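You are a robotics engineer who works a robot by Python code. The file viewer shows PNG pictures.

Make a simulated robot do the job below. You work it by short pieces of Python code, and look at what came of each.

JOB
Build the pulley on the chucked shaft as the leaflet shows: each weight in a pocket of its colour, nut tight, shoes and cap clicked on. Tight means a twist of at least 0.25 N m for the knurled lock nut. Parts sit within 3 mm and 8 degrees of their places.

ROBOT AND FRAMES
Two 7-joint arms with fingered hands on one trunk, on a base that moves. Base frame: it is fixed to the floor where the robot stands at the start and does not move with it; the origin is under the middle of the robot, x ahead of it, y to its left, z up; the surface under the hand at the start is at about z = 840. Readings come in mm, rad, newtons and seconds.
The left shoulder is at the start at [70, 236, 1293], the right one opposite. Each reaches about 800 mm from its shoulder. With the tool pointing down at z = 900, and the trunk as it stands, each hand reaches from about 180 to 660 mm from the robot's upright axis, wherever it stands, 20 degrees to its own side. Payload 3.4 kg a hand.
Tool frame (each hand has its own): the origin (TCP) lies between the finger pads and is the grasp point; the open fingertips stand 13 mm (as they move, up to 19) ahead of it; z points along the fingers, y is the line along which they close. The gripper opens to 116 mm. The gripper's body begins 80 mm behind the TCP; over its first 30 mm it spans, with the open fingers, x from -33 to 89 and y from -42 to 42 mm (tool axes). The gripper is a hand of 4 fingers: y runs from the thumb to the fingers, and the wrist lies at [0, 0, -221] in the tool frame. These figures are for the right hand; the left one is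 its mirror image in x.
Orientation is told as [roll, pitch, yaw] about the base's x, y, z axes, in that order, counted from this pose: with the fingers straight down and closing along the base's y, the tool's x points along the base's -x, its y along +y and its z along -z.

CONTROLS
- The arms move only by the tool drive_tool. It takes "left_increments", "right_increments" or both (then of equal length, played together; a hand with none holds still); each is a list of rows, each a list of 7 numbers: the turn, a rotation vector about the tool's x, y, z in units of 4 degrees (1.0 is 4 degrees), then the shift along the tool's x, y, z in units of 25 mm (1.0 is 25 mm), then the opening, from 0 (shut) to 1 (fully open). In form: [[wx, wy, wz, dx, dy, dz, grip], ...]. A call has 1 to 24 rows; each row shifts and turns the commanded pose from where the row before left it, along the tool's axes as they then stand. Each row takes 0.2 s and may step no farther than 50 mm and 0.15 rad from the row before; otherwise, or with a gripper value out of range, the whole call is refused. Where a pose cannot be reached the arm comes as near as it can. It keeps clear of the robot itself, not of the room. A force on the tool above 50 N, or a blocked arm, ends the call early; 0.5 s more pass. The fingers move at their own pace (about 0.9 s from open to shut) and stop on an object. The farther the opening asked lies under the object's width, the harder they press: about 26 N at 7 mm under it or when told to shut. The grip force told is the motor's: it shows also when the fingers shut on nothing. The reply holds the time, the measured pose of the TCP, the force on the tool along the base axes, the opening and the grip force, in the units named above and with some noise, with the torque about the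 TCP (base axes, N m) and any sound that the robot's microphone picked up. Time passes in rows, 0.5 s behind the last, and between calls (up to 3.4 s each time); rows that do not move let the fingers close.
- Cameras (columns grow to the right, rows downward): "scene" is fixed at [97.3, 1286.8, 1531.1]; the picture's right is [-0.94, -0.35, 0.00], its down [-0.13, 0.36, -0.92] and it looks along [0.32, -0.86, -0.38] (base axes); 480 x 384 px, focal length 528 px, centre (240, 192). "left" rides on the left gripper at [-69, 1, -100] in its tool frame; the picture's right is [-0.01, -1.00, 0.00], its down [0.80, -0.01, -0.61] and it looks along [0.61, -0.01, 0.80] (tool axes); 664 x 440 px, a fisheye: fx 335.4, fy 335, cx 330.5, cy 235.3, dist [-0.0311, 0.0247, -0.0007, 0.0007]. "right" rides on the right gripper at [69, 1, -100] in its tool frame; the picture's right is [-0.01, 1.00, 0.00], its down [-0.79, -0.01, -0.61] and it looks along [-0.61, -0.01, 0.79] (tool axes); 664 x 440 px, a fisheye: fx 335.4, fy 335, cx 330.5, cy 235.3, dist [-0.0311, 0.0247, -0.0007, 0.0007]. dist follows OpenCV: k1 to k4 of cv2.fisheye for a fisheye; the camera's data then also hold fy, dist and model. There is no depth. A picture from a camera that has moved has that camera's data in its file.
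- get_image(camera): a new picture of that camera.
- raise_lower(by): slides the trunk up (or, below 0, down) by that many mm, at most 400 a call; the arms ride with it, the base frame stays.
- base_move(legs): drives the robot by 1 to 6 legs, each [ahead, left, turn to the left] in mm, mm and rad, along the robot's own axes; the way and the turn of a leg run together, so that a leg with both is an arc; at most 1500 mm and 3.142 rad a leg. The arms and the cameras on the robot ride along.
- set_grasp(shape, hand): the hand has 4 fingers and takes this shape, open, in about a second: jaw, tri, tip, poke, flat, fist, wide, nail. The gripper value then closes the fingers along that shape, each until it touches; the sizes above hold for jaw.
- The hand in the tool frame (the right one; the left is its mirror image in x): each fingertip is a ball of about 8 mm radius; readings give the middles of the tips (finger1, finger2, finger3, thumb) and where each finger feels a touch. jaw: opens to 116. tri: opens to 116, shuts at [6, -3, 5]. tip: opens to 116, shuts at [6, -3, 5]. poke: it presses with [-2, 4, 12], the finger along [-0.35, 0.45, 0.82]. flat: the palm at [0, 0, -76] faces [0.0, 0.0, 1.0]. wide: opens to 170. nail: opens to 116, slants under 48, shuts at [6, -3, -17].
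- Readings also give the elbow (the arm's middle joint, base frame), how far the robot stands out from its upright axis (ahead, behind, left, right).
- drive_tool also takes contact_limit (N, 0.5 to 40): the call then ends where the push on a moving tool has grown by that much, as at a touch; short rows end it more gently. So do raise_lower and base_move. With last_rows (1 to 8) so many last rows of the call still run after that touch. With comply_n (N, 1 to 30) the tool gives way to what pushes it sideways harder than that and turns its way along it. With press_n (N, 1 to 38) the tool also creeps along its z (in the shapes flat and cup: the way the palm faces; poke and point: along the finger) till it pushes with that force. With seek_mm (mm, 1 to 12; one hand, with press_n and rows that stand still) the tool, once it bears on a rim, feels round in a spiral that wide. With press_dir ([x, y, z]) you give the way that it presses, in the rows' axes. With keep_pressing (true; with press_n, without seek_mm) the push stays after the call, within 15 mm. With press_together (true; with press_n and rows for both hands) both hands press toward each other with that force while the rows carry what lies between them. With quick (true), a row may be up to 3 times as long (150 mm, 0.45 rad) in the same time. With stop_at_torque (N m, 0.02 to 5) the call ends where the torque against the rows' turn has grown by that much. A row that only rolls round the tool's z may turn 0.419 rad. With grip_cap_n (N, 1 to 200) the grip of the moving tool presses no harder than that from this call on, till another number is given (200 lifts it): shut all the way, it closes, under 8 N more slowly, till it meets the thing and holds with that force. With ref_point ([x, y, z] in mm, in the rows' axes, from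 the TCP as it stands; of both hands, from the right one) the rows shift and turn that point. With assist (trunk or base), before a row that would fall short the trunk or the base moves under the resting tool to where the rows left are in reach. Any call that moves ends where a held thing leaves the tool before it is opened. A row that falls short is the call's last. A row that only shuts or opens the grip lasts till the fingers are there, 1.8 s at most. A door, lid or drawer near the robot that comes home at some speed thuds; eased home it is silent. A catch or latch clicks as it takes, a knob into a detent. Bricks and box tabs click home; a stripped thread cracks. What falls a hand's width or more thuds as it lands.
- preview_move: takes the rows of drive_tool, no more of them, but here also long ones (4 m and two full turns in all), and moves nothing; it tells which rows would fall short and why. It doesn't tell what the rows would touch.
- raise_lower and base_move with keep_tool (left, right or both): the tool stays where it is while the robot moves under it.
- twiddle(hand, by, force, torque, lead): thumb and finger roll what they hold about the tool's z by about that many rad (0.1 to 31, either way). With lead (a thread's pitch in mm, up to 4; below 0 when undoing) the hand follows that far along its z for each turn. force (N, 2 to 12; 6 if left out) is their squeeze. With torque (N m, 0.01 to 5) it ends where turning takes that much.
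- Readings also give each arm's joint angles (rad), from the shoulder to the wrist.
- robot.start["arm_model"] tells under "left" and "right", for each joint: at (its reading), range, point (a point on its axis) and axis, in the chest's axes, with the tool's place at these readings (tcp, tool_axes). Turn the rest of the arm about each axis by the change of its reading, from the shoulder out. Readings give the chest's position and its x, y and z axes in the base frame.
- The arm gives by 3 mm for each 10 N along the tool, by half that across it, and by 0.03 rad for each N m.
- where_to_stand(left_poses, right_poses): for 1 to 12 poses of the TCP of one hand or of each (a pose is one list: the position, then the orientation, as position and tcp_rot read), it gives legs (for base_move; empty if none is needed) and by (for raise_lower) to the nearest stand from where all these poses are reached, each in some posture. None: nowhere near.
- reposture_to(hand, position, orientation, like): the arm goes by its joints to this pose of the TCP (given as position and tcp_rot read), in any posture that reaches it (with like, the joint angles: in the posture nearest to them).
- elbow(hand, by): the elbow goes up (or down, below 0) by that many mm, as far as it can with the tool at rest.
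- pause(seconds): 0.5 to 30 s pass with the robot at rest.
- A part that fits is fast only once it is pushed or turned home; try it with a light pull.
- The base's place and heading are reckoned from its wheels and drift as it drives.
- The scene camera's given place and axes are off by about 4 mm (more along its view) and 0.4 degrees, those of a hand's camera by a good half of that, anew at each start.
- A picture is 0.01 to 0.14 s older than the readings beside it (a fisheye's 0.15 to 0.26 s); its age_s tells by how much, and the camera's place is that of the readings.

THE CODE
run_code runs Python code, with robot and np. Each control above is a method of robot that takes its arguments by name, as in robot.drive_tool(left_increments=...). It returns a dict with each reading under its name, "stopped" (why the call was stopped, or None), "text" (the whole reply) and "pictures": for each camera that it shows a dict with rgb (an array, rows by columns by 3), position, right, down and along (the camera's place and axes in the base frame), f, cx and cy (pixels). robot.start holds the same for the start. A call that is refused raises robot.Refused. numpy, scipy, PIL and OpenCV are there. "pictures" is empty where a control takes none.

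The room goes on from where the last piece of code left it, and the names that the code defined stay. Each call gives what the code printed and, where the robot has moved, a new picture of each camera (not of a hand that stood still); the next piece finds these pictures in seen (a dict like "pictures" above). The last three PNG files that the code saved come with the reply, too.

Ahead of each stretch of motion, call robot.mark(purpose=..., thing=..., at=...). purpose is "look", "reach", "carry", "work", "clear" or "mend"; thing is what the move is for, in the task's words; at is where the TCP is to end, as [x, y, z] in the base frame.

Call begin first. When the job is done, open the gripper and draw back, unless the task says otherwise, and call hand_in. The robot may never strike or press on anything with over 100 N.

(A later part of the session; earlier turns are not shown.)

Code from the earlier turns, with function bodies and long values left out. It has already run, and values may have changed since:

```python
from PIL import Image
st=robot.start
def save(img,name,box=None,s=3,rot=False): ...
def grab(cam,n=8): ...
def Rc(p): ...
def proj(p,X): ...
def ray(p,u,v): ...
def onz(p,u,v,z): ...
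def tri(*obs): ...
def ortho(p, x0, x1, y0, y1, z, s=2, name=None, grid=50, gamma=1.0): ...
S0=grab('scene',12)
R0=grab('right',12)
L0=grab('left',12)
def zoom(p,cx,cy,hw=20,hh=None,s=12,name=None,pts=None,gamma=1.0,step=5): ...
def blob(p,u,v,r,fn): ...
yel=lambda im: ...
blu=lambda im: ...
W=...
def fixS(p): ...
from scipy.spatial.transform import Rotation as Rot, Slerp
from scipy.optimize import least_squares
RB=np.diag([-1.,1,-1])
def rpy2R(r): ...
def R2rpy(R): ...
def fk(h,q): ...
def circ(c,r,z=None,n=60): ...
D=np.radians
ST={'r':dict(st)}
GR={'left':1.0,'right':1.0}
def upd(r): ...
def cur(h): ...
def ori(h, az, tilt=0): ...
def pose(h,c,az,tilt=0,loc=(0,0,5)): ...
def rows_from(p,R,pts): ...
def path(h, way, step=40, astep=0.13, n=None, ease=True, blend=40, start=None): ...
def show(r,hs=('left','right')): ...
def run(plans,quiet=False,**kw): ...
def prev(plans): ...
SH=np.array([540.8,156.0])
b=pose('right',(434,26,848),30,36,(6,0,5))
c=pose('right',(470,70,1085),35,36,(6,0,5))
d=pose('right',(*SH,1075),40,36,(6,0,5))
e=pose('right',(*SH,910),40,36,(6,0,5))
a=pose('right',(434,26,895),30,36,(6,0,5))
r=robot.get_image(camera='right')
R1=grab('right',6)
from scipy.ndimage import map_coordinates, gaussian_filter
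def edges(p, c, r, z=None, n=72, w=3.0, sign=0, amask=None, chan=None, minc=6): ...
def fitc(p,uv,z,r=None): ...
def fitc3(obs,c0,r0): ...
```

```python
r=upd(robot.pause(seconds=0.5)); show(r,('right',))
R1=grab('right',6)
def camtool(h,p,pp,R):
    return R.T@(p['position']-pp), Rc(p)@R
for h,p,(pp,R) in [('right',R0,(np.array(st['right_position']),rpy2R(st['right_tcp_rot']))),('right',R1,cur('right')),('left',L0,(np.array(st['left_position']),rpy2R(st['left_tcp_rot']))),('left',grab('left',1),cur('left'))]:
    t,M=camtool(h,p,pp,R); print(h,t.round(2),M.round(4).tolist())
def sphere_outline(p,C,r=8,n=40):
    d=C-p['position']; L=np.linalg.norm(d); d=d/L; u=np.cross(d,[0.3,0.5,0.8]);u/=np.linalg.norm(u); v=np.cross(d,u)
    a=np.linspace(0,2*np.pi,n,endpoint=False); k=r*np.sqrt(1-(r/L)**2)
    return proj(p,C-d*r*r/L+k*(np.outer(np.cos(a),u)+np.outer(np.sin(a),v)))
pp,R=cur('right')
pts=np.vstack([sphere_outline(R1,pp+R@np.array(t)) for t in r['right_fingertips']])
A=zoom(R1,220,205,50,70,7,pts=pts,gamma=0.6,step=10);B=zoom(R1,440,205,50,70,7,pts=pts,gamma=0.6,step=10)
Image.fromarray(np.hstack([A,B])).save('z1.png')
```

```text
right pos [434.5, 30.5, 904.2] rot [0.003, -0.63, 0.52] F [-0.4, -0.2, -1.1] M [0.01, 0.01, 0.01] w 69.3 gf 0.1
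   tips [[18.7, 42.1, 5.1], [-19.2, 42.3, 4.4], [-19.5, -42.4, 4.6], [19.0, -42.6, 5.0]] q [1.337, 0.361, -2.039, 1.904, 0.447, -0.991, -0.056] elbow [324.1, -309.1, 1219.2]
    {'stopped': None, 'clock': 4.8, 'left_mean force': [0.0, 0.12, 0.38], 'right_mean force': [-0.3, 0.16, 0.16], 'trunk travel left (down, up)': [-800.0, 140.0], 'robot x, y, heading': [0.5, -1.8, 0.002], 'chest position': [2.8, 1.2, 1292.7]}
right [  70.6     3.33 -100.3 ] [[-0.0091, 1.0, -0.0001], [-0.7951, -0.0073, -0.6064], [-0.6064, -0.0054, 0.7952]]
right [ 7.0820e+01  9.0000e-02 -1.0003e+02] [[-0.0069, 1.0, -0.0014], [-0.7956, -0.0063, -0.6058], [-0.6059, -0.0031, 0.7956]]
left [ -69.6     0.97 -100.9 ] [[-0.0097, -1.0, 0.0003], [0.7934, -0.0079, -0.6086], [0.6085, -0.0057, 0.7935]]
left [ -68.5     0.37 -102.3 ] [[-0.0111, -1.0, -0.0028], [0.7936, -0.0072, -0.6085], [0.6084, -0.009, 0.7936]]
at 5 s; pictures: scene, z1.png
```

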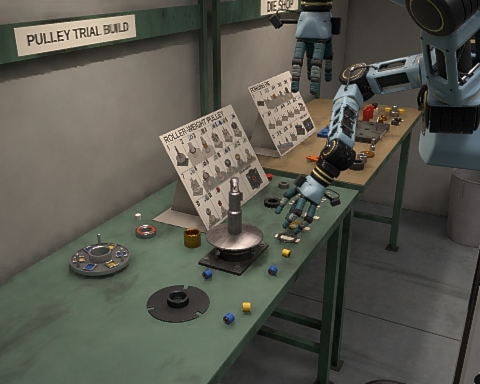

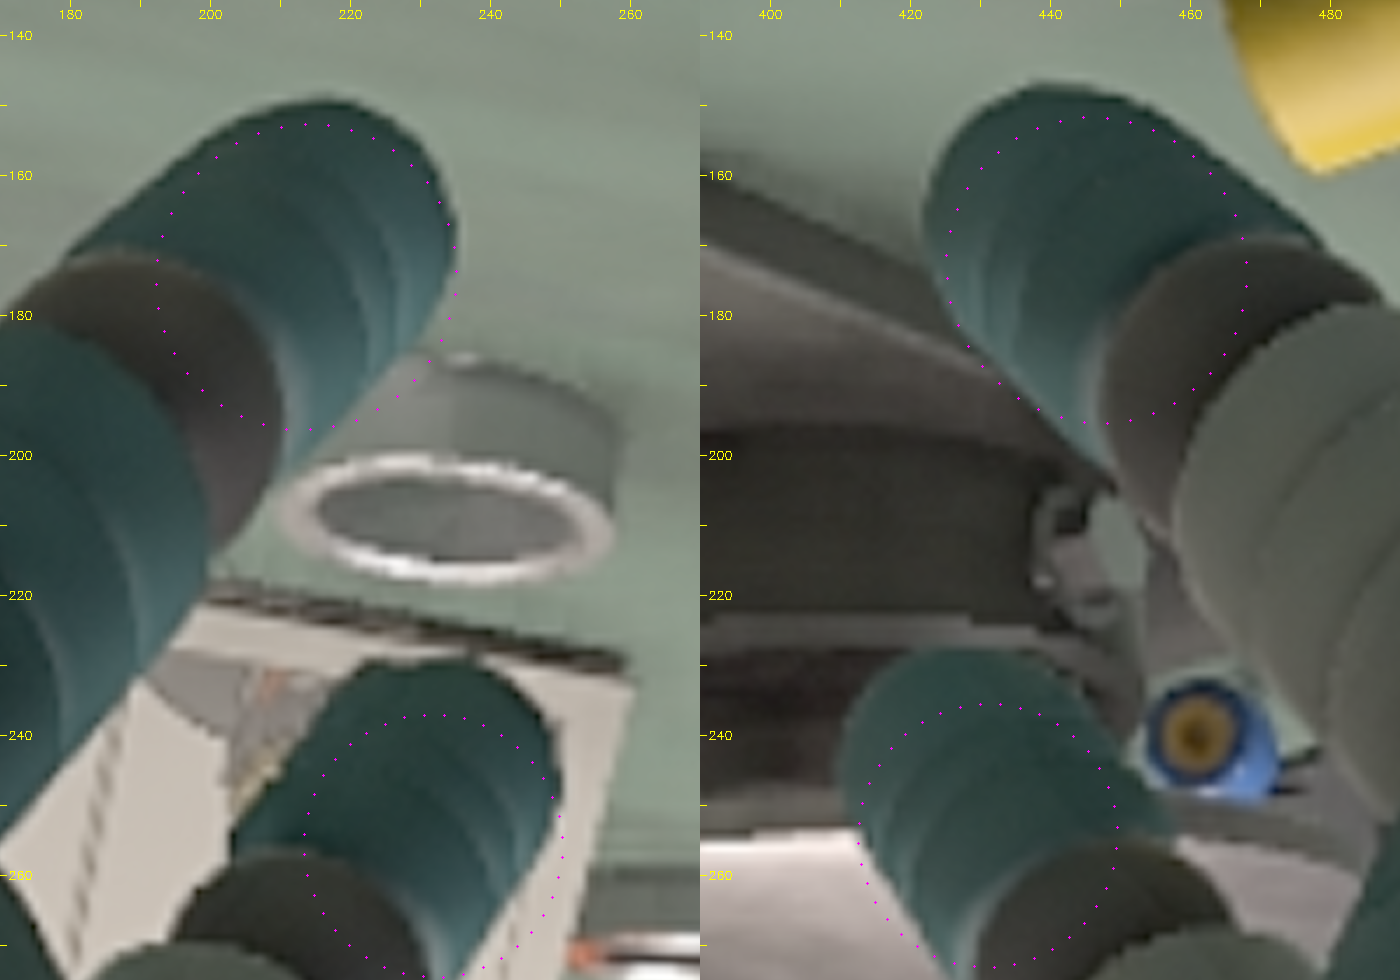

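```python
L1=grab('left',2); print(L1['position'],L0['position'],ST['r']['left_position'],ST['r']['left_tcp_rot'],L1['along'],L0['along'])
print(R1['position'],R1['along'],R1['right'])
def fkb(r,h):
    p,R,pts=fk(h,r[h+'_joint angles']); C=np.array(r['chest axes']).T; return np.array(r['chest position'])+C@p, R2rpy(C@R)
for r_ in (st,ST['r']):
    for h in ('left','right'): print(h,[x.round(3) for x in fkb(r_,h)],r_[h+'_position'],r_[h+'_tcp_rot'])
A=zoom(R0,455,70,35,62,8,gamma=0.7);B=zoom(L0,452,25,25,25,8,gamma=0.7)
B=np.vstack([B,np.zeros((A.shape[0]-B.shape[0],B.shape[1],3),np.uint8)])
Image.fromarray(np.hstack([A,B])).save('z1.png')
zoom(R1,350,215,90,75,7,'z2.png',gamma=0.6,step=10);
```

```text
[ 411.   228.6 1421.9] [ 412.1  229.  1421.6] [342.5, 228.2, 1319.6] [-0.001, 0.0, -0.001] [-0.6084 -0.0092 -0.7936] [-0.6085 -0.0051 -0.7935]
[333.8 -27.4 943.3] [ 0.832   0.4755 -0.2859] [-0.4943  0.8693  0.0076]
left [array([ 339.716,  227.837, 1322.515]), array([ 0.001, -0.001,  0.   ])] [342.5, 228.1, 1320.7] [0.0, 0.0, -0.001]
right [array([ 468.341, -170.384, 1330.008]), array([ 0.001,  0.   , -0.001])] [471.9, -171.4, 1328.3] [0.001, 0.0, -0.001]
left [array([ 339.693,  228.313, 1321.592]), array([-0.   ,  0.001,  0.001])] [342.5, 228.2, 1319.6] [-0.001, 0.0, -0.001]
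right [array([431.595,  30.49 , 904.079]), array([ 0.002, -0.631,  0.524])] [434.5, 30.5, 904.2] [0.003, -0.63, 0.52]
at 5 s; pictures: z1.png, z2.png
```

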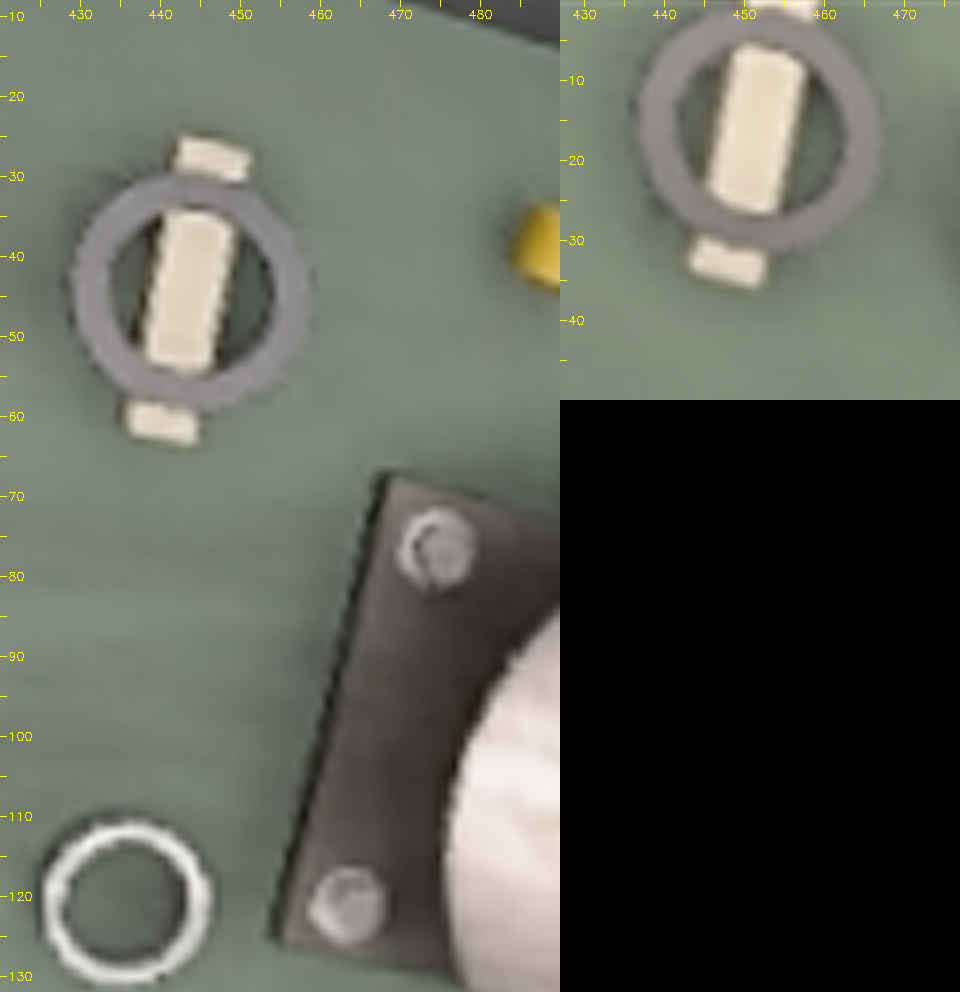

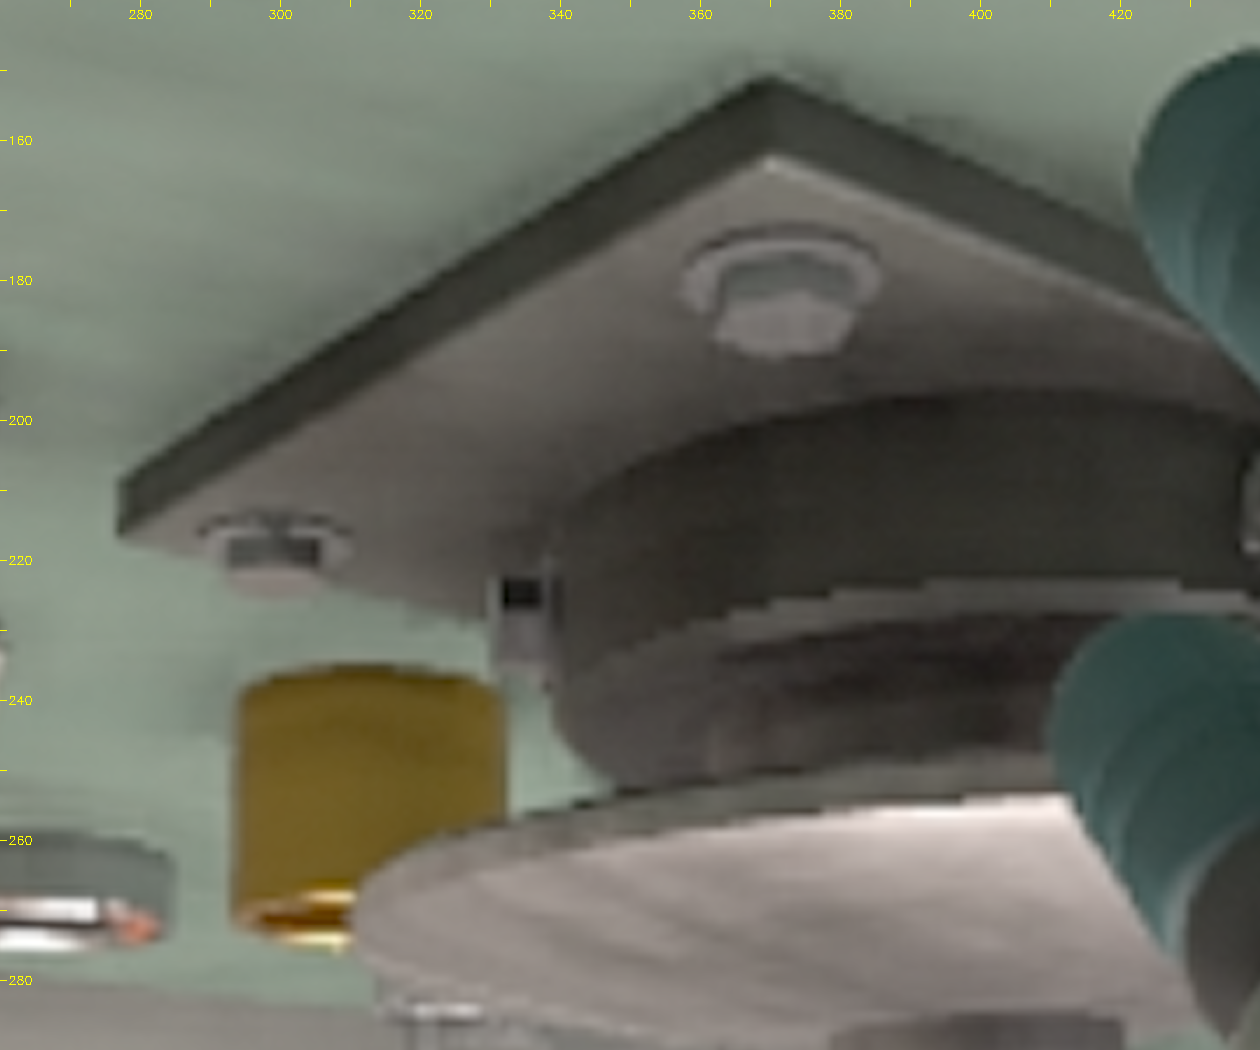

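```python
L1=grab('left',8)
for k,(f,a,b,c) in W.items():
    b0=np.array(blob(L0,*b,10,f)); b1=np.array(blob(L1,*b,10,f))
    X=onz(L0,*b0,849); print(k,'seen shift',(b1-b0).round(2),'by given pose',(proj(L1,X)-b0).round(2))
print(L0['right'],L0['down'],L1['right'],L1['down'])
```

```text
y1 seen shift [-0.18 -0.3 ] by given pose [-1.7  -0.64]
b1 seen shift [-0.07 -0.28] by given pose [-1.7 -0.6]
y2 seen shift [-0.13 -0.21] by given pose [-1.67 -0.52]
b2 seen shift [-0.18 -0.23] by given pose [-1.65 -0.49]
[ 8.7e-03 -1.0e+00 -3.0e-04] [-0.7934 -0.0071  0.6086] [ 0.0101 -1.      0.0038] [-0.7936 -0.0058  0.6085]
at 5 s; pictures: none, as the robot has not moved
```

```python
def orthon(M):
    u,s,vt=np.linalg.svd(M); return u@vt
MT0={'right':(np.array([69.5,1,-100.]),orthon(np.array([[-0.008,1,-0.0007],[-0.7953,-0.0068,-0.6061],[-0.6061,-0.0043,0.7954]]))),
     'left':(np.array([-69.,0.8,-100.5]),orthon(np.array([[-0.0104,-1,-0.001],[0.7935,-0.0075,-0.6085],[0.6085,-0.0073,0.7935]])))}
MT={k:(v[0].copy(),v[1].copy()) for k,v in MT0.items()}
SC={'p':S0['position'].copy(),'M':orthon(Rc(S0))}
def recam(v,mt=None,d=None):
    p=dict(v)
    if v['h']=='scene':
        p['position']=SC['p'] if mt is None else mt[0]; M=SC['M'] if mt is None else mt[1]
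    else:
        t,Mt=mt or MT[v['h']]; pp,R=v['tcp']
        d=v.get('d') if d is None else d
        if d is not None: pp=pp+d[:3]; R=Rot.from_rotvec(d[3:]).as_matrix()@R
        p['position']=pp+R@t; M=Mt@R.T
    p['right'],p['down'],p['along']=M
    return p
def look(h,n=5):
    p=grab(h,n); p['h']=h; p['given']=(p['position'].copy(),Rc(p))
    if h!='scene': p['tcp']=cur(h); p['tips']=ST['r'][h+'_fingertips']
    return recam(p)
R0.update(h='right',tcp=(np.array([472.0,-171.55,1328.45]),rpy2R([0,0.001,-0.001])))
L0.update(h='left',tcp=(np.array([342.5,228.1,1320.7]),rpy2R([0,0,-0.001])))
R1.update(h='right',tcp=(np.array([434.4,30.55,904.2]),rpy2R([0.004,-0.630,0.5215])))
S0.update(h='scene')
V={'R0':R0,'L0':L0,'R1':R1,'S0':S0}
OBS={}
def ob(name,**kw):
    OBS.setdefault(name,{}).update({k:np.array(v,float) for k,v in kw.items()})
ob('stA',R1=(359.5,45.3),R0=(442.5,25),L0=(452,36.2)); ob('stB',R1=(389.5,63.3),R0=(451.5,27.3),L0=(443,34))
ob('stC',R1=(271.7,129.3),R0=(435.5,61.7)); ob('stD',R1=(297,137.8),R0=(444.3,63.7))
ob('boltA',R1=(372,186),R0=(475.6,76.9)); ob('boltB',R1=(298.8,222.7),R0=(464.2,121.6))
ob('plA',R1=(370.3,162.3),R0=(468.6,67),S0=(268.3,244)); ob('plAb',R1=(370.3,150.3),R0=(466.8,66.7)); ob('plB',R1=(276.8,216.5),R0=(455.2,126.4))
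ob('spacer',R1=(233.5,209),R0=(435.6,120.5)); ob('top',R0=(560.3,150),S0=(234,177.7))
ob('leafTR',R0=(206,292),S0=(230.5,104.5)); ob('leafBR',R0=(238,135),S0=(269,182.5)); ob('leafBL',R0=(452.5,155.5),S0=(208,230.5),R1=(260,232))
ob('gold',R0=(402,38.3),L0=(492.5,26.7)); ob('wash',R0=(352.3,28),L0=(529.8,43.2)); ob('nut',R0=(235,108),L0=(619.3,7),S0=(283.5,182.7))
for k,(f,a,b,c) in W.items():
    ob(k,R0=blob(R0,*a,10,f),L0=blob(L0,*b,10,f),S0=blob(S0,*c,10,f))
ob('y1',R1=blob(R1,484,139,30,yel))
def BA(sig=None,verbose=True):
    names=list(OBS); vs=[k for k in V if V[k]['h']!='scene']
    X0=[tri(*[(recam(V[v]),*uv) for v,uv in OBS[n].items()])[0] for n in names]
    S0p,S0M=S0['position'],orthon(Rc(S0))
    def unpack(q):
        mt={h:(MT0[h][0]+q[6*i:6*i+3],MT0[h][1]@Rot.from_rotvec(q[6*i+3:6*i+6]).as_matrix().T) for i,h in enumerate(('right','left'))}
        mt['scene']=(S0p+q[12:15],S0M@Rot.from_rotvec(q[15:18]).as_matrix().T)
        d=q[18:18+6*len(vs)].reshape(-1,6); X=q[18+6*len(vs):].reshape(-1,3); return mt,d,X
    def f(q):
        mt,d,X=unpack(q); cams={k:recam(V[k],mt[V[k]['h']],d[vs.index(k)] if k in vs else None) for k in V}
        res=[(proj(cams[v],X[i])-uv)/(1.0 if n in W or n.startswith('leaf') else 0.4) for i,n in enumerate(names) for v,uv in OBS[n].items()]
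        pri=[q[0:3]/1.6,q[3:6]/0.003,q[6:9]/1.6,q[9:12]/0.003,q[12:15]/4,q[15:18]/0.006,(d[:,:3]/0.25).ravel(),(d[:,3:]/0.0012).ravel()]
        return np.concatenate(res+pri)
    s=least_squares(f,np.r_[np.zeros(18+6*len(vs)),np.ravel(X0)],loss='soft_l1',x_scale='jac')
    mt,d,X=unpack(s.x); sd=np.sqrt(np.diag(np.linalg.inv(s.jac.T@s.jac)))
    for h in MT: MT[h]=mt[h]
    SC['p'],SC['M']=mt['scene']
    for k,dd in zip(vs,d): V[k]['d']=dd
    if verbose:
        print('right',s.x[0:6].round(4),sd[0:6].round(4));print('left',s.x[6:12].round(4),sd[6:12].round(4));print('scene',s.x[12:18].round(4))
        for i,n in enumerate(names): print(n,X[i].round(1),{v:(proj(recam(V[v]),X[i])-uv).round(1).tolist() for v,uv in OBS[n].items()})
    return dict(zip(names,X))
PT=BA()
```

```text
right [ 3.0417e+00  5.0640e-01 -1.1355e+00 -5.1000e-03  1.0000e-04  6.0000e-04] [2.1004 1.3473 1.6961 0.0029 0.0025 0.0024]
left [-2.170e-02  6.185e-01 -5.831e-01 -7.000e-04 -3.000e-04  1.000e-04] [1.3919 1.5488 1.5592 0.0026 0.0026 0.0023]
scene [ 3.2250e-01 -2.2598e+00 -7.9560e-01  5.8000e-03 -1.3000e-03  1.2000e-03]
stA [397.3  23.9 846.7] {'R1': [-0.1, 0.0], 'R0': [0.2, -0.1], 'L0': [-0.1, 0.1]}
stB [399.6  39.7 845.8] {'R1': [0.1, 0.0], 'R0': [-0.5, -0.0], 'L0': [0.1, -0.3]}
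stC [466.3  17.1 845.4] {'R1': [-0.1, -0.0], 'R0': [0.6, -0.0]}
stD [468.5  32.3 845. ] {'R1': [0.1, 0.0], 'R0': [-0.2, 0.0]}
boltA [485.   92.4 853.2] {'R1': [0.1, 0.0], 'R0': [-0.2, 0.1]}
boltB [574.2  82.4 852.7] {'R1': [-0.0, -0.0], 'R0': [0.1, -0.0]}
plA [469.1  79.9 846.9] {'R1': [-0.0, -0.1], 'R0': [0.3, 0.2], 'S0': [0.2, -0.3]}
plAb [469.2  80.7 838.3] {'R1': [-0.1, -0.0], 'R0': [0.6, -0.1]}
plB [587.9  67.7 845.2] {'R1': [0.1, 0.0], 'R0': [-0.3, 0.0]}
spacer [577.7  26.4 848.6] {'R1': [-0.1, -0.0], 'R0': [0.2, 0.0]}
top [ 537.2  155.1 1056.4] {'R0': [0.0, 0.2], 'S0': [0.3, 0.2]}
leafTR [ 747.8 -356.1 1107.4] {'R0': [0.0, 0.0], 'S0': [0.0, 0.0]}
leafBR [ 603.4 -340.5  848.8] {'R0': [-0.1, -0.3], 'S0': [-0.6, -0.2]}
leafBL [650.5  72.7 841.7] {'R0': [-0.4, -0.2], 'S0': [0.0, 3.1], 'R1': [-0.0, 0.5]}
gold [428.6 -47.9 852.8] {'R0': [0.0, -0.1], 'L0': [0.0, -0.1]}
wash [ 414.5 -130.8  850.2] {'R0': [0.0, -0.0], 'L0': [0.0, -0.0]}
nut [ 548.8 -337.6  855.7] {'R0': [0.0, 0.0], 'L0': [0.0, 0.1], 'S0': [-0.1, 0.1]}
y1 [411.  114.8 850.8] {'R0': [-0.2, 0.4], 'L0': [0.1, 0.1], 'S0': [0.1, 0.3], 'R1': [0.1, 0.1]}
b1 [418.1 208.7 854.4] {'R0': [-0.2, -0.2], 'L0': [-0.2, 0.3], 'S0': [-0.8, -0.3]}
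y2 [427.3 373.5 850.3] {'R0': [-0.4, -0.2], 'L0': [-0.3, 0.1], 'S0': [-0.1, -0.2]}
b2 [447.2 425.3 853.2] {'R0': [-0.7, -0.5], 'L0': [-0.3, 0.4], 'S0': [-0.9, -0.5]}
at 5 s; pictures: none, as the robot has not moved
```

```python
LEV=[['stA','stB','stC','stD'],['plA','plB'],['boltA','boltB']]
EXTRA=[]
def BA(sp=0.6,sr=0.0015,verbose=True):
    names=list(OBS); vs=[k for k in V if V[k]['h']!='scene']
    X0=[tri(*[(recam(V[v]),*uv) for v,uv in OBS[n].items()])[0] for n in names]
    S0p,S0M=S0['given'] if 'given' in S0 else (S0['position'],orthon(Rc(S0)))
    def unpack(q):
        mt={h:(MT0[h][0]+q[6*i:6*i+3],MT0[h][1]@Rot.from_rotvec(q[6*i+3:6*i+6]).as_matrix().T) for i,h in enumerate(('right','left'))}
        mt['scene']=(S0p+q[12:15],S0M@Rot.from_rotvec(q[15:18]).as_matrix().T)
        d=q[18:18+6*len(vs)].reshape(-1,6); X=q[18+6*len(vs):].reshape(-1,3); return mt,d,X
    def f(q):
        mt,d,X=unpack(q); cams={k:recam(V[k],mt[V[k]['h']],d[vs.index(k)] if k in vs else None) for k in V}
        res=[(proj(cams[v],X[i])-uv)/(1.0 if n in W or n.startswith('leaf') else 0.4) for i,n in enumerate(names) for v,uv in OBS[n].items()]
        for g in LEV:
            z=np.array([X[names.index(n),2] for n in g]); res.append((z-z.mean())/0.1)
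        pri=[q[0:3]/1.6,q[3:6]/0.003,q[6:9]/1.6,q[9:12]/0.003,q[12:15]/4,q[15:18]/0.006,(d[:,:3]/sp).ravel(),(d[:,3:]/sr).ravel()]
        return np.concatenate(res+pri)
    s=least_squares(f,np.r_[np.zeros(18+6*len(vs)),np.ravel(X0)],loss='soft_l1',x_scale='jac')
    mt,d,X=unpack(s.x); sd=np.sqrt(np.diag(np.linalg.inv(s.jac.T@s.jac)))
    for h in MT: MT[h]=mt[h]
    SC['p'],SC['M']=mt['scene']
    for k,dd in zip(vs,d): V[k]['d']=dd
    if verbose:
        print('cost',s.cost);print('right',s.x[0:6].round(4),sd[0:6].round(4));print('left',s.x[6:12].round(4),sd[6:12].round(4));print('scene',s.x[12:18].round(4)); print(dict(zip(vs,d.round(4).tolist())))
        for i,n in enumerate(names): print(n,X[i].round(1),{v:(proj(recam(V[v]),X[i])-uv).round(1).tolist() for v,uv in OBS[n].items()})
    return dict(zip(names,X))
np.set_printoptions(suppress=True,linewidth=200)
PT=BA()
A=recam(R1);B=recam(R0)
zt=PT['stA'][2]+2
c=onz(A,323,98,zt)
uvo=edges(A,c,27,w=2.5); print(fitc(A,uvo,zt)); c[:2]=fitc(A,uvo,zt)[0][:2]
uvo=edges(A,c,27,w=1.2); uvi=edges(A,c,18.5,w=1.5); print(fitc(A,uvo,zt),fitc(A,uvi,zt))
print(fitc(B,edges(B,c,27,w=3),zt),fitc(B,edges(B,c,18.5,w=3),zt))
zoom(A,325,90,80,60,8,'z1.png',gamma=0.7,pts=np.vstack([uvo,uvi]),step=10);
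```

```text
cost 14.368801103142651
right [ 3.3296  0.4758 -1.8399 -0.0035 -0.0015  0.0002] [2.2606 1.4116 1.9514 0.0031 0.0026 0.0024]
left [-0.2738  0.9066 -0.5056 -0.0009 -0.0009 -0.0002] [1.4439 1.6424 1.5652 0.0027 0.0027 0.0024]
scene [ 0.4781 -1.8131 -0.8808  0.0064 -0.0017  0.0016]
{'R0': [0.1347, 0.3201, 0.0607, 0.001, -0.0, -0.0004], 'L0': [0.0381, 0.1128, 0.0683, 0.0001, -0.0002, 0.0001], 'R1': [-0.1889, -0.4426, -0.1107, -0.0002, -0.0006, 0.0001]}
stA [398.3  24.2 844.9] {'R1': [-0.1, -0.1], 'R0': [0.2, 0.1], 'L0': [-0.3, -0.1]}
stB [400.1  39.8 844.9] {'R1': [0.1, 0.1], 'R0': [-0.4, -0.1], 'L0': [0.3, -0.2]}
stC [467.2  16.6 844.9] {'R1': [-0.1, -0.1], 'R0': [0.5, 0.0]}
stD [469.1  31.9 844.9] {'R1': [0.1, 0.1], 'R0': [-0.3, -0.1]}
boltA [485.8  92.5 853.1] {'R1': [0.0, -0.0], 'R0': [-0.1, 0.1]}
boltB [575.   82.  853.1] {'R1': [-0.0, 0.0], 'R0': [0.0, -0.0]}
plA [470.5  80.5 846. ] {'R1': [-0.0, -0.3], 'R0': [0.4, 0.5], 'S0': [0.0, -0.3]}
plAb [470.   80.7 837.9] {'R1': [-0.1, -0.0], 'R0': [0.7, -0.1]}
plB [588.3  67.  846. ] {'R1': [0.1, 0.3], 'R0': [-0.4, -0.1]}
spacer [578.5  25.8 849.1] {'R1': [-0.0, -0.0], 'R0': [0.1, 0.0]}
top [ 538.   156.  1055.8] {'R0': [0.0, 0.2], 'S0': [0.3, 0.2]}
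leafTR [ 750.5 -357.6 1106.5] {'R0': [-0.0, -0.1], 'S0': [-0.1, -0.1]}
leafBR [ 605.2 -341.9  846.9] {'R0': [-0.1, -0.3], 'S0': [-0.6, -0.2]}
leafBL [651.6  72.3 842.3] {'R0': [-0.4, -0.1], 'S0': [0.1, 2.5], 'R1': [0.0, 0.4]}
gold [429.4 -48.  851.5] {'R0': [0.0, -0.1], 'L0': [0.0, -0.1]}
wash [ 415.4 -131.1  848.6] {'R0': [-0.0, 0.0], 'L0': [-0.0, 0.0]}
nut [ 550.4 -339.   853.7] {'R0': [0.1, 0.0], 'L0': [0.1, 0.1], 'S0': [-0.1, 0.1]}
y1 [411.5 115.4 850.2] {'R0': [0.0, 0.4], 'L0': [0.0, 0.3], 'S0': [0.3, 0.3], 'R1': [-0.1, 0.0]}
b1 [418.8 209.2 853.4] {'R0': [-0.2, -0.2], 'L0': [-0.1, 0.3], 'S0': [-0.7, -0.2]}
y2 [428.  374.2 849.5] {'R0': [-0.3, -0.1], 'L0': [-0.3, 0.0], 'S0': [-0.1, -0.2]}
b2 [447.9 426.1 852.5] {'R0': [-0.6, -0.4], 'L0': [-0.3, 0.4], 'S0': [-0.9, -0.4]}
(array([434.33,  28.79,  28.17]), np.float64(0.26), 35)
(array([434.49,  28.85,  27.75]), np.float64(0.12), 25) (array([433.95,  28.39,  18.67]), np.float64(0.16), 64)
(array([433.77,  28.4 ,  27.36]), np.float64(0.35), 71) (array([433.89,  28.64,  19.14]), np.float64(0.44), 62)
at 5 s; pictures: z1.png
```

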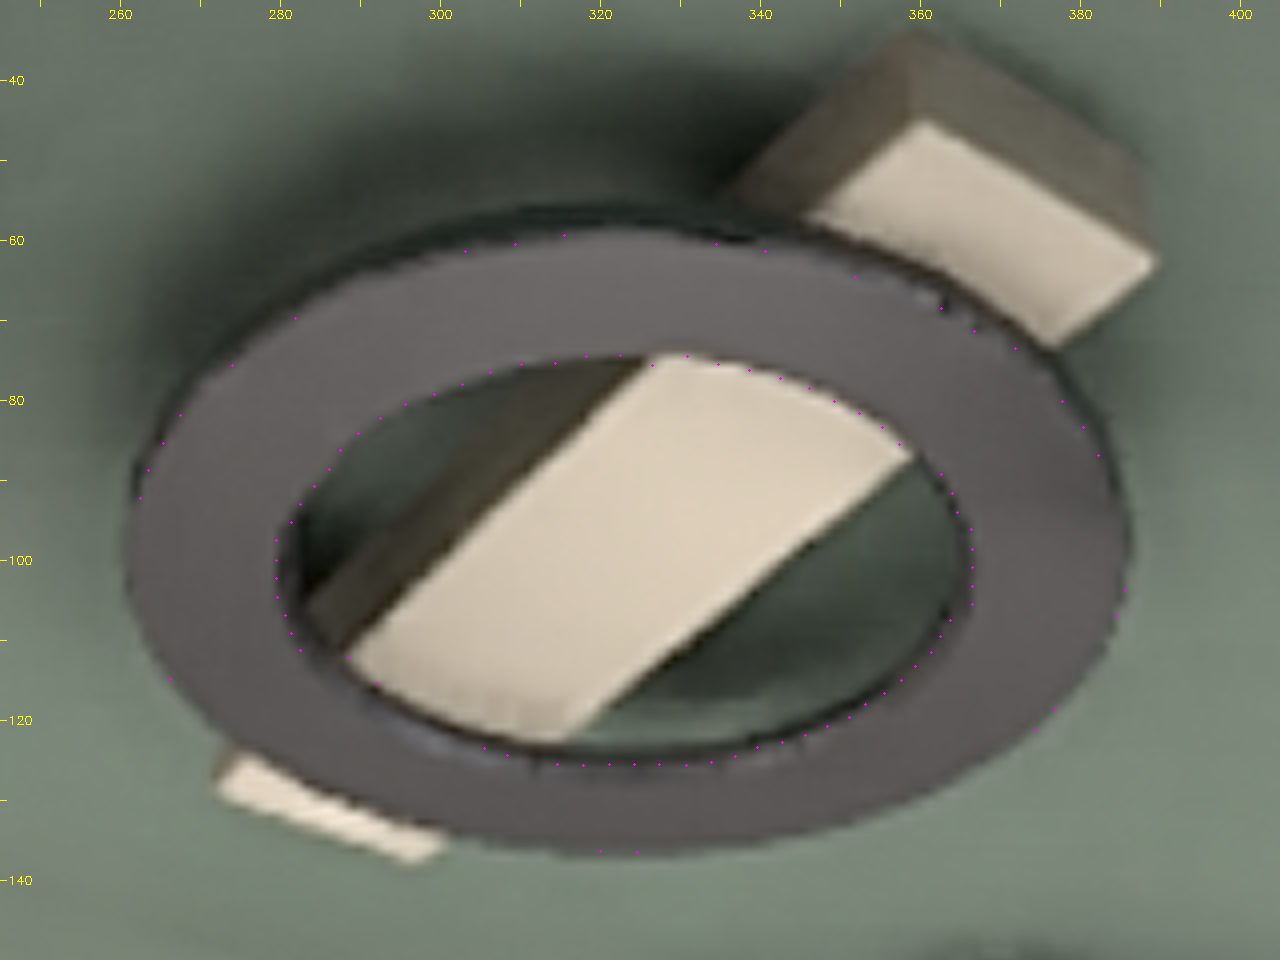

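```python
def line(h,p1,R1_=None,n=8,g=None,start=None):
    p0,R0_=start if start is not None else cur(h); R1_=R0_ if R1_ is None else R1_
    sl=Slerp([0,1],Rot.from_matrix([R0_,R1_])); g0=GR[h]; g=g0 if g is None else g
    return [(p0+(np.array(p1,float)-p0)*t,sl(t).as_matrix(),g0+(g-g0)*t) for t in np.linspace(0,1,n+1)[1:]]
def at(h,loc):
    p,R=cur(h); return (p+R@np.array(loc,float)).round(2)
LN=(19,0,5)
tw=np.array([434.1,28.5])
a=pose('right',(*tw,854),30,46,LN)
robot.mark(purpose='reach',thing='thrust washer',at=list(pose('right',(*tw,847),30,46,LN)[0]))
r=run({'right':path('right',[(*a,0.56)],step=15,astep=0.06)}); print(at('right',LN))
b=pose('right',(*tw,844.5),30,46,LN)
r=run({'right':line('right',*b,n=10)},contact_limit=2.5); print(at('right',LN))
R2=look('right'); save(R2['rgb'],'z1.png',(150,60,510,300),4)
```

```text
right pos [441.9, 32.7, 870.4] rot [0.001, -0.803, 0.524] F [0.2, -0.2, 0.9] M [0.02, -0.01, 0.05] w 64.4 gf 0.0
   tips [[19.9, 39.8, 5.4], [-19.6, 40.4, 4.2], [-18.7, -40.2, 4.8], [18.2, -40.9, 5.1]] q [1.173, 0.372, -2.066, 1.815, 0.054, -0.96, 0.105] elbow [308.8, -309.6, 1180.6]
    {'stopped': None, 'clock': 6.2, "right joints allow a turn about the tool's z of": [4.538, -3.665], 'trunk travel left (down, up)': [-800.0, 140.0], 'robot x, y, heading': [0.5, -1.8, 0.002], 'chest position': [2.7, 1.1, 1292.7]}
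[433.59  27.9  853.26]
right pos [442.6, 33.1, 866.2] rot [-0.001, -0.803, 0.524] F [0.7, -0.3, 2.3] M [-0.02, 0.02, -0.04] w 64.7 gf 0.0
   tips [[19.9, 39.8, 5.4], [-19.6, 40.4, 4.2], [-18.7, -40.2, 4.8], [18.1, -39.8, 4.7]] q [1.161, 0.367, -2.068, 1.798, 0.044, -0.953, 0.106] elbow [307.4, -311.8, 1176.7]
    {'stopped': "stopped in row 8 (right hand): the force on the tool changed by as much as was asked; the commanded pose now lies on the row's line, as far along as the tool got", 'clock': 8.4, 'right_touch': [[22.7, 44.1, 12.8], None, None, [22.9, -44.0, 13.0]], "right joints allow a turn about the tool's z of": [4.538, -3.665], 'trunk travel left (down, up)': [-800.0, 140.0], 'robot x, y, heading': [0.5, -1.8, 0.002], 'chest position': [2.5, 1.1, 1292.7], 'stopped in row 8 (right hand)': "the force on the tool changed by as much as was asked; the commanded pose now lies on the row's line, as far along as the tool got"}
[434.29  28.29 849.06]
at 8 s; pictures: scene, right, z1.png
```

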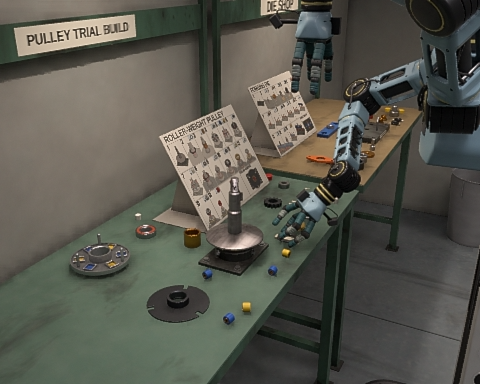

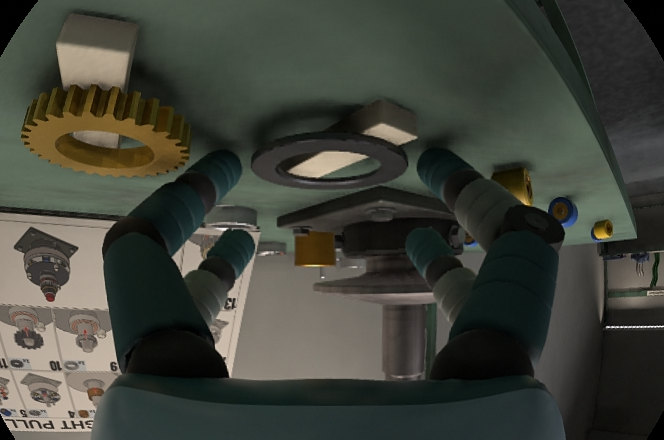

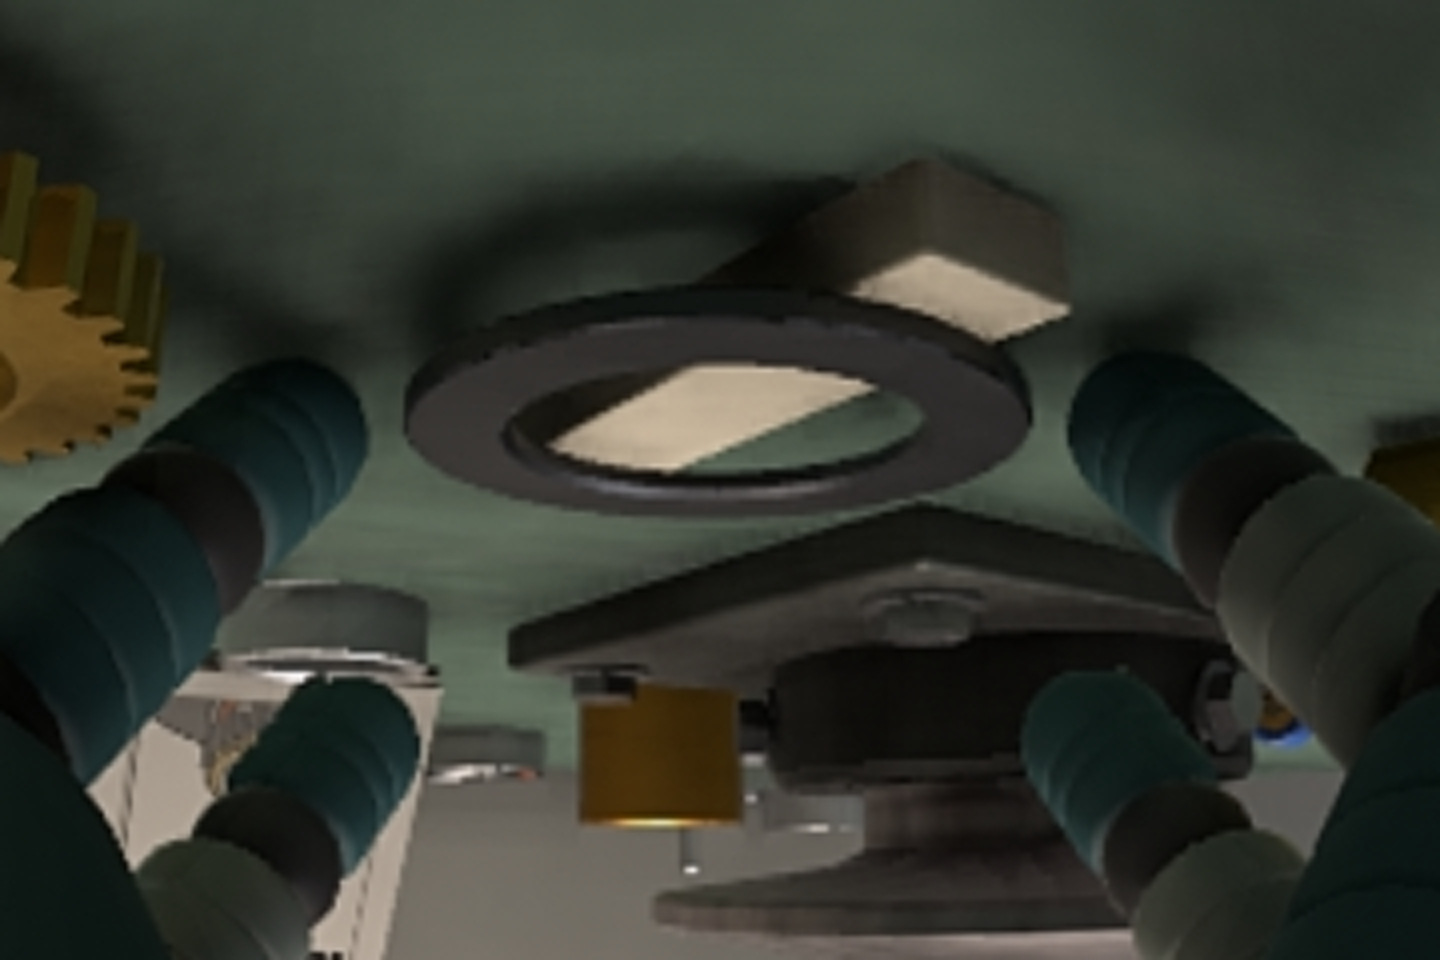

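```python
p,R=cur('right')
robot.mark(purpose='reach',thing='thrust washer',at=list(p))
p1=p+[0,0,0.5]
r=run({'right':[(p1,R,0.56),(p1,R,0.42),(p1,R,0.42),(p1,R,0.42)]},grip_cap_n=10)
R3=look('right'); save(R3['rgb'],'z1.png',(200,80,460,240),5)
```

```text
right pos [442.2, 30.5, 866.5] rot [0.003, -0.805, 0.522] F [-0.1, 0.1, 0.1] M [-0.04, 0.01, 0.0] w 44.8 gf 1.6
   tips [[19.0, 34.0, 5.7], [-20.0, 22.8, 3.8], [-19.3, -23.0, 2.8], [17.6, -33.0, 4.7]] q [1.162, 0.37, -2.068, 1.799, 0.044, -0.951, 0.106] elbow [306.5, -310.1, 1175.9]
    {'stopped': None, 'clock': 9.8, 'left_mean force': [0.09, -0.22, -0.15], 'right_mean force': [-0.18, -0.15, 0.02], 'right_touch': [[17.0, 28.3, 4.7], None, None, [19.1, -26.4, 4.1]], "right joints allow a turn about the tool's z of": [4.538, -3.665], 'trunk travel left (down, up)': [-800.0, 140.0], 'robot x, y, heading': [0.5, -1.8, 0.002], 'chest position': [2.7, 1.1, 1292.7]}
at 10 s; pictures: scene, right, z1.png
```

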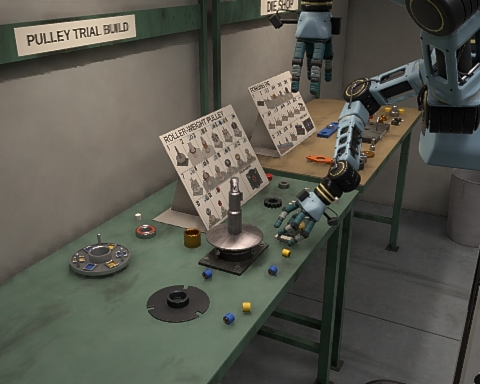

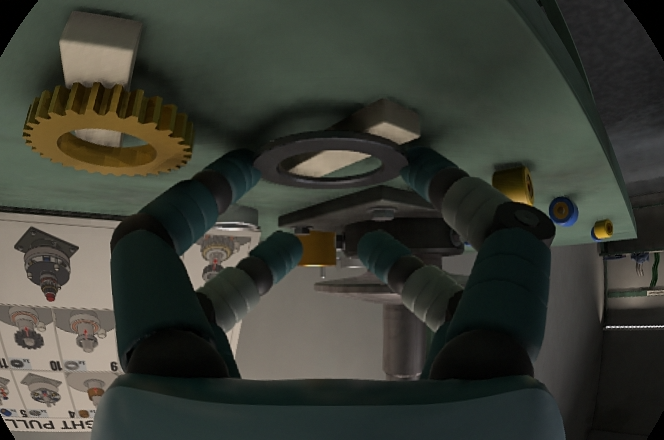

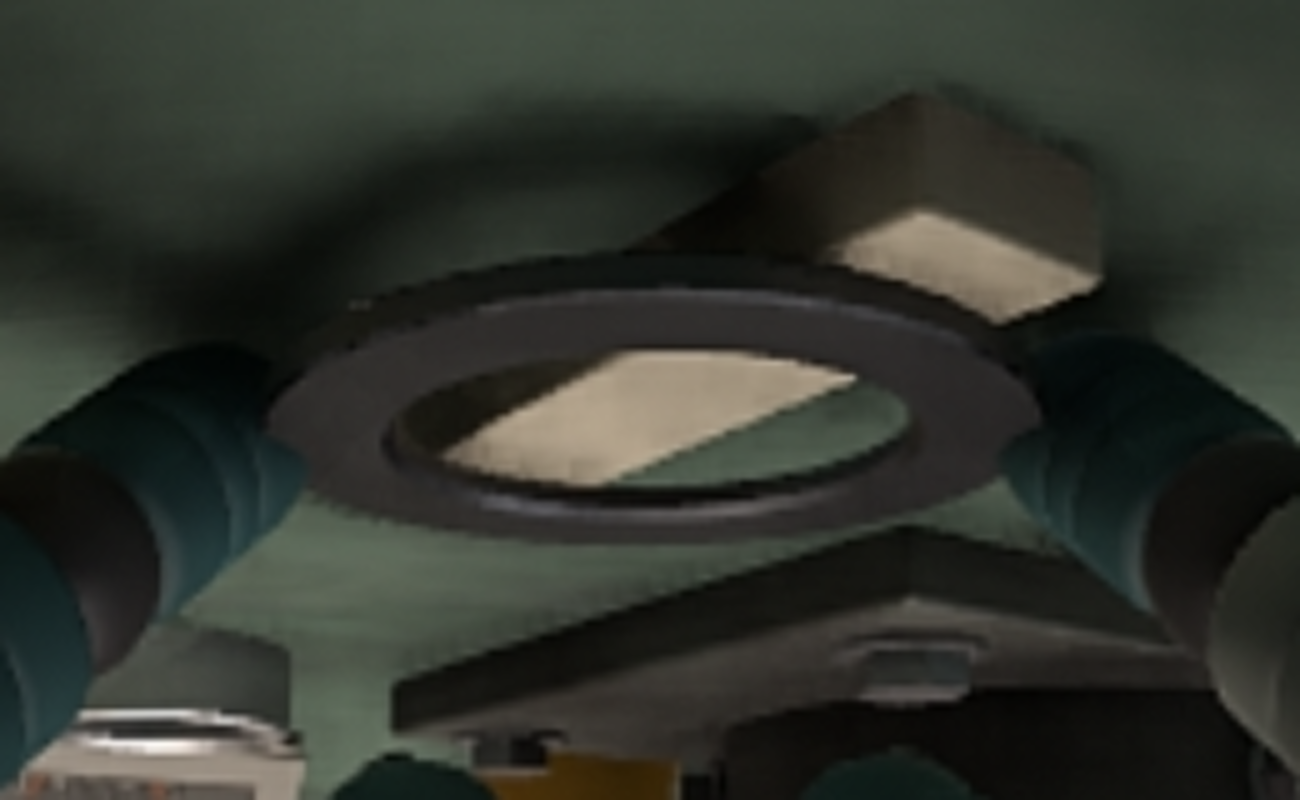

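```python
V['R2']=R2
ob('stA',R2=(382.6,123.1)); ob('stB',R2=(417.7,137.3)); ob('plA',R2=(381,200.7)); ob('plAb',R2=(381,185.3)); ob('plB',R2=(277,225.5)); ob('stC',R2=None) if False else None
ob('stA',R1=(360.3,45.0)); ob('stB',R1=(389.8,62.8)); ob('stC',R1=(271.8,128.8)); ob('stD',R1=(297.3,137.5))
ZFIX={'plAb':840.8}
def BA(sp=0.6,sr=0.0015,verbose=True):
    names=[n for n in OBS if len(OBS[n])>1]; vs=[k for k in V if V[k]['h']!='scene']
    X0=[tri(*[(recam(V[v]),*uv) for v,uv in OBS[n].items()])[0] for n in names]
    S0p,S0M=S0['position'],orthon(Rc(S0))
    def unpack(q):
        mt={h:(MT0[h][0]+q[6*i:6*i+3],MT0[h][1]@Rot.from_rotvec(q[6*i+3:6*i+6]).as_matrix().T) for i,h in enumerate(('right','left'))}
        mt['scene']=(S0p+q[12:15],S0M@Rot.from_rotvec(q[15:18]).as_matrix().T)
        d=q[18:18+6*len(vs)].reshape(-1,6); X=q[18+6*len(vs):].reshape(-1,3); return mt,d,X
    def f(q):
        mt,d,X=unpack(q); cams={k:recam(V[k],mt[V[k]['h']],d[vs.index(k)] if k in vs else None) for k in V}
        res=[(proj(cams[v],X[i])-uv)/(1.0 if n in W or n.startswith('leaf') else 0.4) for i,n in enumerate(names) for v,uv in OBS[n].items()]
        for g in LEV:
            z=np.array([X[names.index(n),2] for n in g]); res.append((z-z.mean())/0.1)
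        res.append([(X[names.index(n),2]-z)/0.3 for n,z in ZFIX.items()])
        pri=[q[0:3]/1.6,q[3:6]/0.003,q[6:9]/1.6,q[9:12]/0.003,q[12:15]/4,q[15:18]/0.006,(d[:,:3]/sp).ravel(),(d[:,3:]/sr).ravel()]
        return np.concatenate(res+pri)
    s=least_squares(f,np.r_[np.zeros(18+6*len(vs)),np.ravel(X0)],x_scale='jac')
    mt,d,X=unpack(s.x); sd=np.sqrt(np.diag(np.linalg.inv(s.jac.T@s.jac)))
    for h in MT: MT[h]=mt[h]
    SC['p'],SC['M']=mt['scene']
    for k,dd in zip(vs,d): V[k]['d']=dd
    if verbose:
        print('cost',s.cost);print('right',s.x[0:6].round(4),sd[0:6].round(4));print('left',s.x[6:12].round(4),sd[6:12].round(4));print('scene',s.x[12:18].round(4)); print(dict(zip(vs,d.round(4).tolist())))
        for i,n in enumerate(names): print(n,X[i].round(1),{v:(proj(recam(V[v]),X[i])-uv).round(1).tolist() for v,uv in OBS[n].items()})
    return dict(zip(names,X))
del OBS['leafBL']['S0']
PT=BA(sp=1.0,sr=0.002)
SH=PT['top'][:2].copy()
p,R=cur('right')
c0=at('right',LN)
way=[(p+[0,0,25],R),pose('right',(470,75,1040),33,46,LN),pose('right',(500,112,1082),35,46,LN),pose('right',(*SH,1072),35,46,LN)]
robot.mark(purpose='carry',thing='thrust washer',at=list(pose('right',(*SH,911),35,46,LN)[0]))
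pts=line('right',p+[0,0,12],n=2); pts+=path('right',way,step=35,start=pts[-1][:2],blend=25)
r=run({'right':pts}); print(at('right',LN))
R4=look('right'); S1=look('scene',8)
save(R4['rgb'],'z1.png',(200,20,460,240),5); zoom(S1,240,175,40,30,12,'z2.png');
```

```text
cost 19.31982240850474
right [ 1.0832  0.0084 -2.52   -0.0031 -0.0021 -0.0013] [1.0958 1.3207 1.1263 0.0022 0.0021 0.0023]
left [-0.5684  0.9676 -0.8798 -0.0003 -0.0018 -0.0006] [1.3776 1.3786 1.4074 0.0024 0.0025 0.0024]
scene [ 0.4024 -2.7081 -0.6682  0.0056 -0.004   0.0017]
{'R0': [-0.1951, 1.1816, 0.1623, 0.0022, 0.0013, -0.0007], 'L0': [0.222, 0.3778, 0.3438, -0.0, -0.0008, 0.0004], 'R1': [-0.0289, -0.3561, 0.0802, -0.0, -0.0007, 0.0003], 'R2': [-0.0231, -1.034, 0.3665, -0.0002, -0.0018, 0.0]}
stA [399.6  24.7 847.1] {'R1': [0.1, -0.1], 'R0': [0.3, 0.0], 'L0': [-0.4, -0.1], 'R2': [-0.2, -0.1]}
stB [401.5  40.  847. ] {'R1': [-0.1, 0.1], 'R0': [-0.5, -0.1], 'L0': [0.3, -0.2], 'R2': [0.2, 0.2]}
stC [468.6  17.  847. ] {'R1': [-0.1, -0.1], 'R0': [0.4, 0.1]}
stD [470.5  32.4 847. ] {'R1': [0.1, 0.1], 'R0': [-0.3, -0.0]}
boltA [486.8  92.6 855.6] {'R1': [0.1, 0.0], 'R0': [-0.2, 0.0]}
boltB [575.9  82.3 855.6] {'R1': [-0.0, -0.0], 'R0': [0.0, 0.0]}
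plA [471.5  80.6 848.8] {'R1': [0.1, -0.1], 'R0': [0.4, 0.4], 'S0': [0.1, -0.2], 'R2': [-0.1, -0.4]}
plAb [470.8  80.5 840.7] {'R1': [-0.2, -0.0], 'R0': [0.6, -0.3], 'R2': [-0.0, 0.1]}
plB [588.8  67.2 848.7] {'R1': [0.1, 0.2], 'R0': [-0.4, -0.3], 'R2': [0.1, 0.5]}
spacer [579.4  26.2 851.7] {'R1': [-0.0, -0.0], 'R0': [0.1, 0.0]}
top [ 538.9  155.6 1058.2] {'R0': [0.0, 0.2], 'S0': [0.3, 0.2]}
leafTR [ 749.5 -354.9 1110.1] {'R0': [0.0, 0.0], 'S0': [0.0, 0.0]}
leafBR [ 605.8 -339.8  851.1] {'R0': [-0.1, -0.3], 'S0': [-0.6, -0.2]}
leafBL [652.6  72.9 844.5] {'R0': [-0.4, 0.0], 'R1': [0.2, 0.1]}
gold [430.8 -47.4 853.7] {'R0': [0.0, -0.1], 'L0': [0.0, -0.1]}
wash [ 416.9 -130.4  850.9] {'R0': [0.0, -0.0], 'L0': [0.0, -0.0]}
nut [ 551.5 -337.1  857.2] {'R0': [0.1, 0.0], 'L0': [0.2, 0.1], 'S0': [-0.2, 0.2]}
y1 [412.9 115.5 852.5] {'R0': [-0.0, 0.4], 'L0': [0.1, 0.3], 'S0': [0.3, 0.4], 'R1': [-0.0, 0.1]}
b1 [420.  209.1 856. ] {'R0': [-0.2, -0.1], 'L0': [-0.1, 0.4], 'S0': [-0.7, -0.2]}
y2 [429.1 373.7 852. ] {'R0': [-0.4, -0.1], 'L0': [-0.3, 0.1], 'S0': [-0.0, -0.2]}
b2 [448.8 425.5 855. ] {'R0': [-0.7, -0.4], 'L0': [-0.3, 0.5], 'S0': [-0.7, -0.5]}
right pos [548.3, 164.2, 1088.7] rot [-0.008, -0.799, 0.617] F [0.2, 0.8, -0.2] M [-0.04, 0.01, 0.01] w 48.7 gf 0.3
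   tips [[19.0, 34.0, 5.7], [-18.8, 29.2, 3.1], [-19.0, -29.8, 4.1], [17.6, -33.0, 4.7]] q [1.597, 0.044, -1.751, 1.485, 0.89, -0.929, -0.442] elbow [344.2, -221.7, 1298.0]
    {'stopped': None, 'clock': 13.2, 'right_touch': [[17.6, 27.7, 5.2], None, None, [18.1, -27.2, 4.1]], "right joints allow a turn about the tool's z of": [4.189, -2.967], 'trunk travel left (down, up)': [-800.0, 140.0], 'robot x, y, heading': [0.5, -1.8, 0.002], 'chest position': [4.0, 1.8, 1294.0]}
[ 540.44  158.57 1071.6 ]
at 13 s; pictures: scene, right, z1.png, z2.png
```

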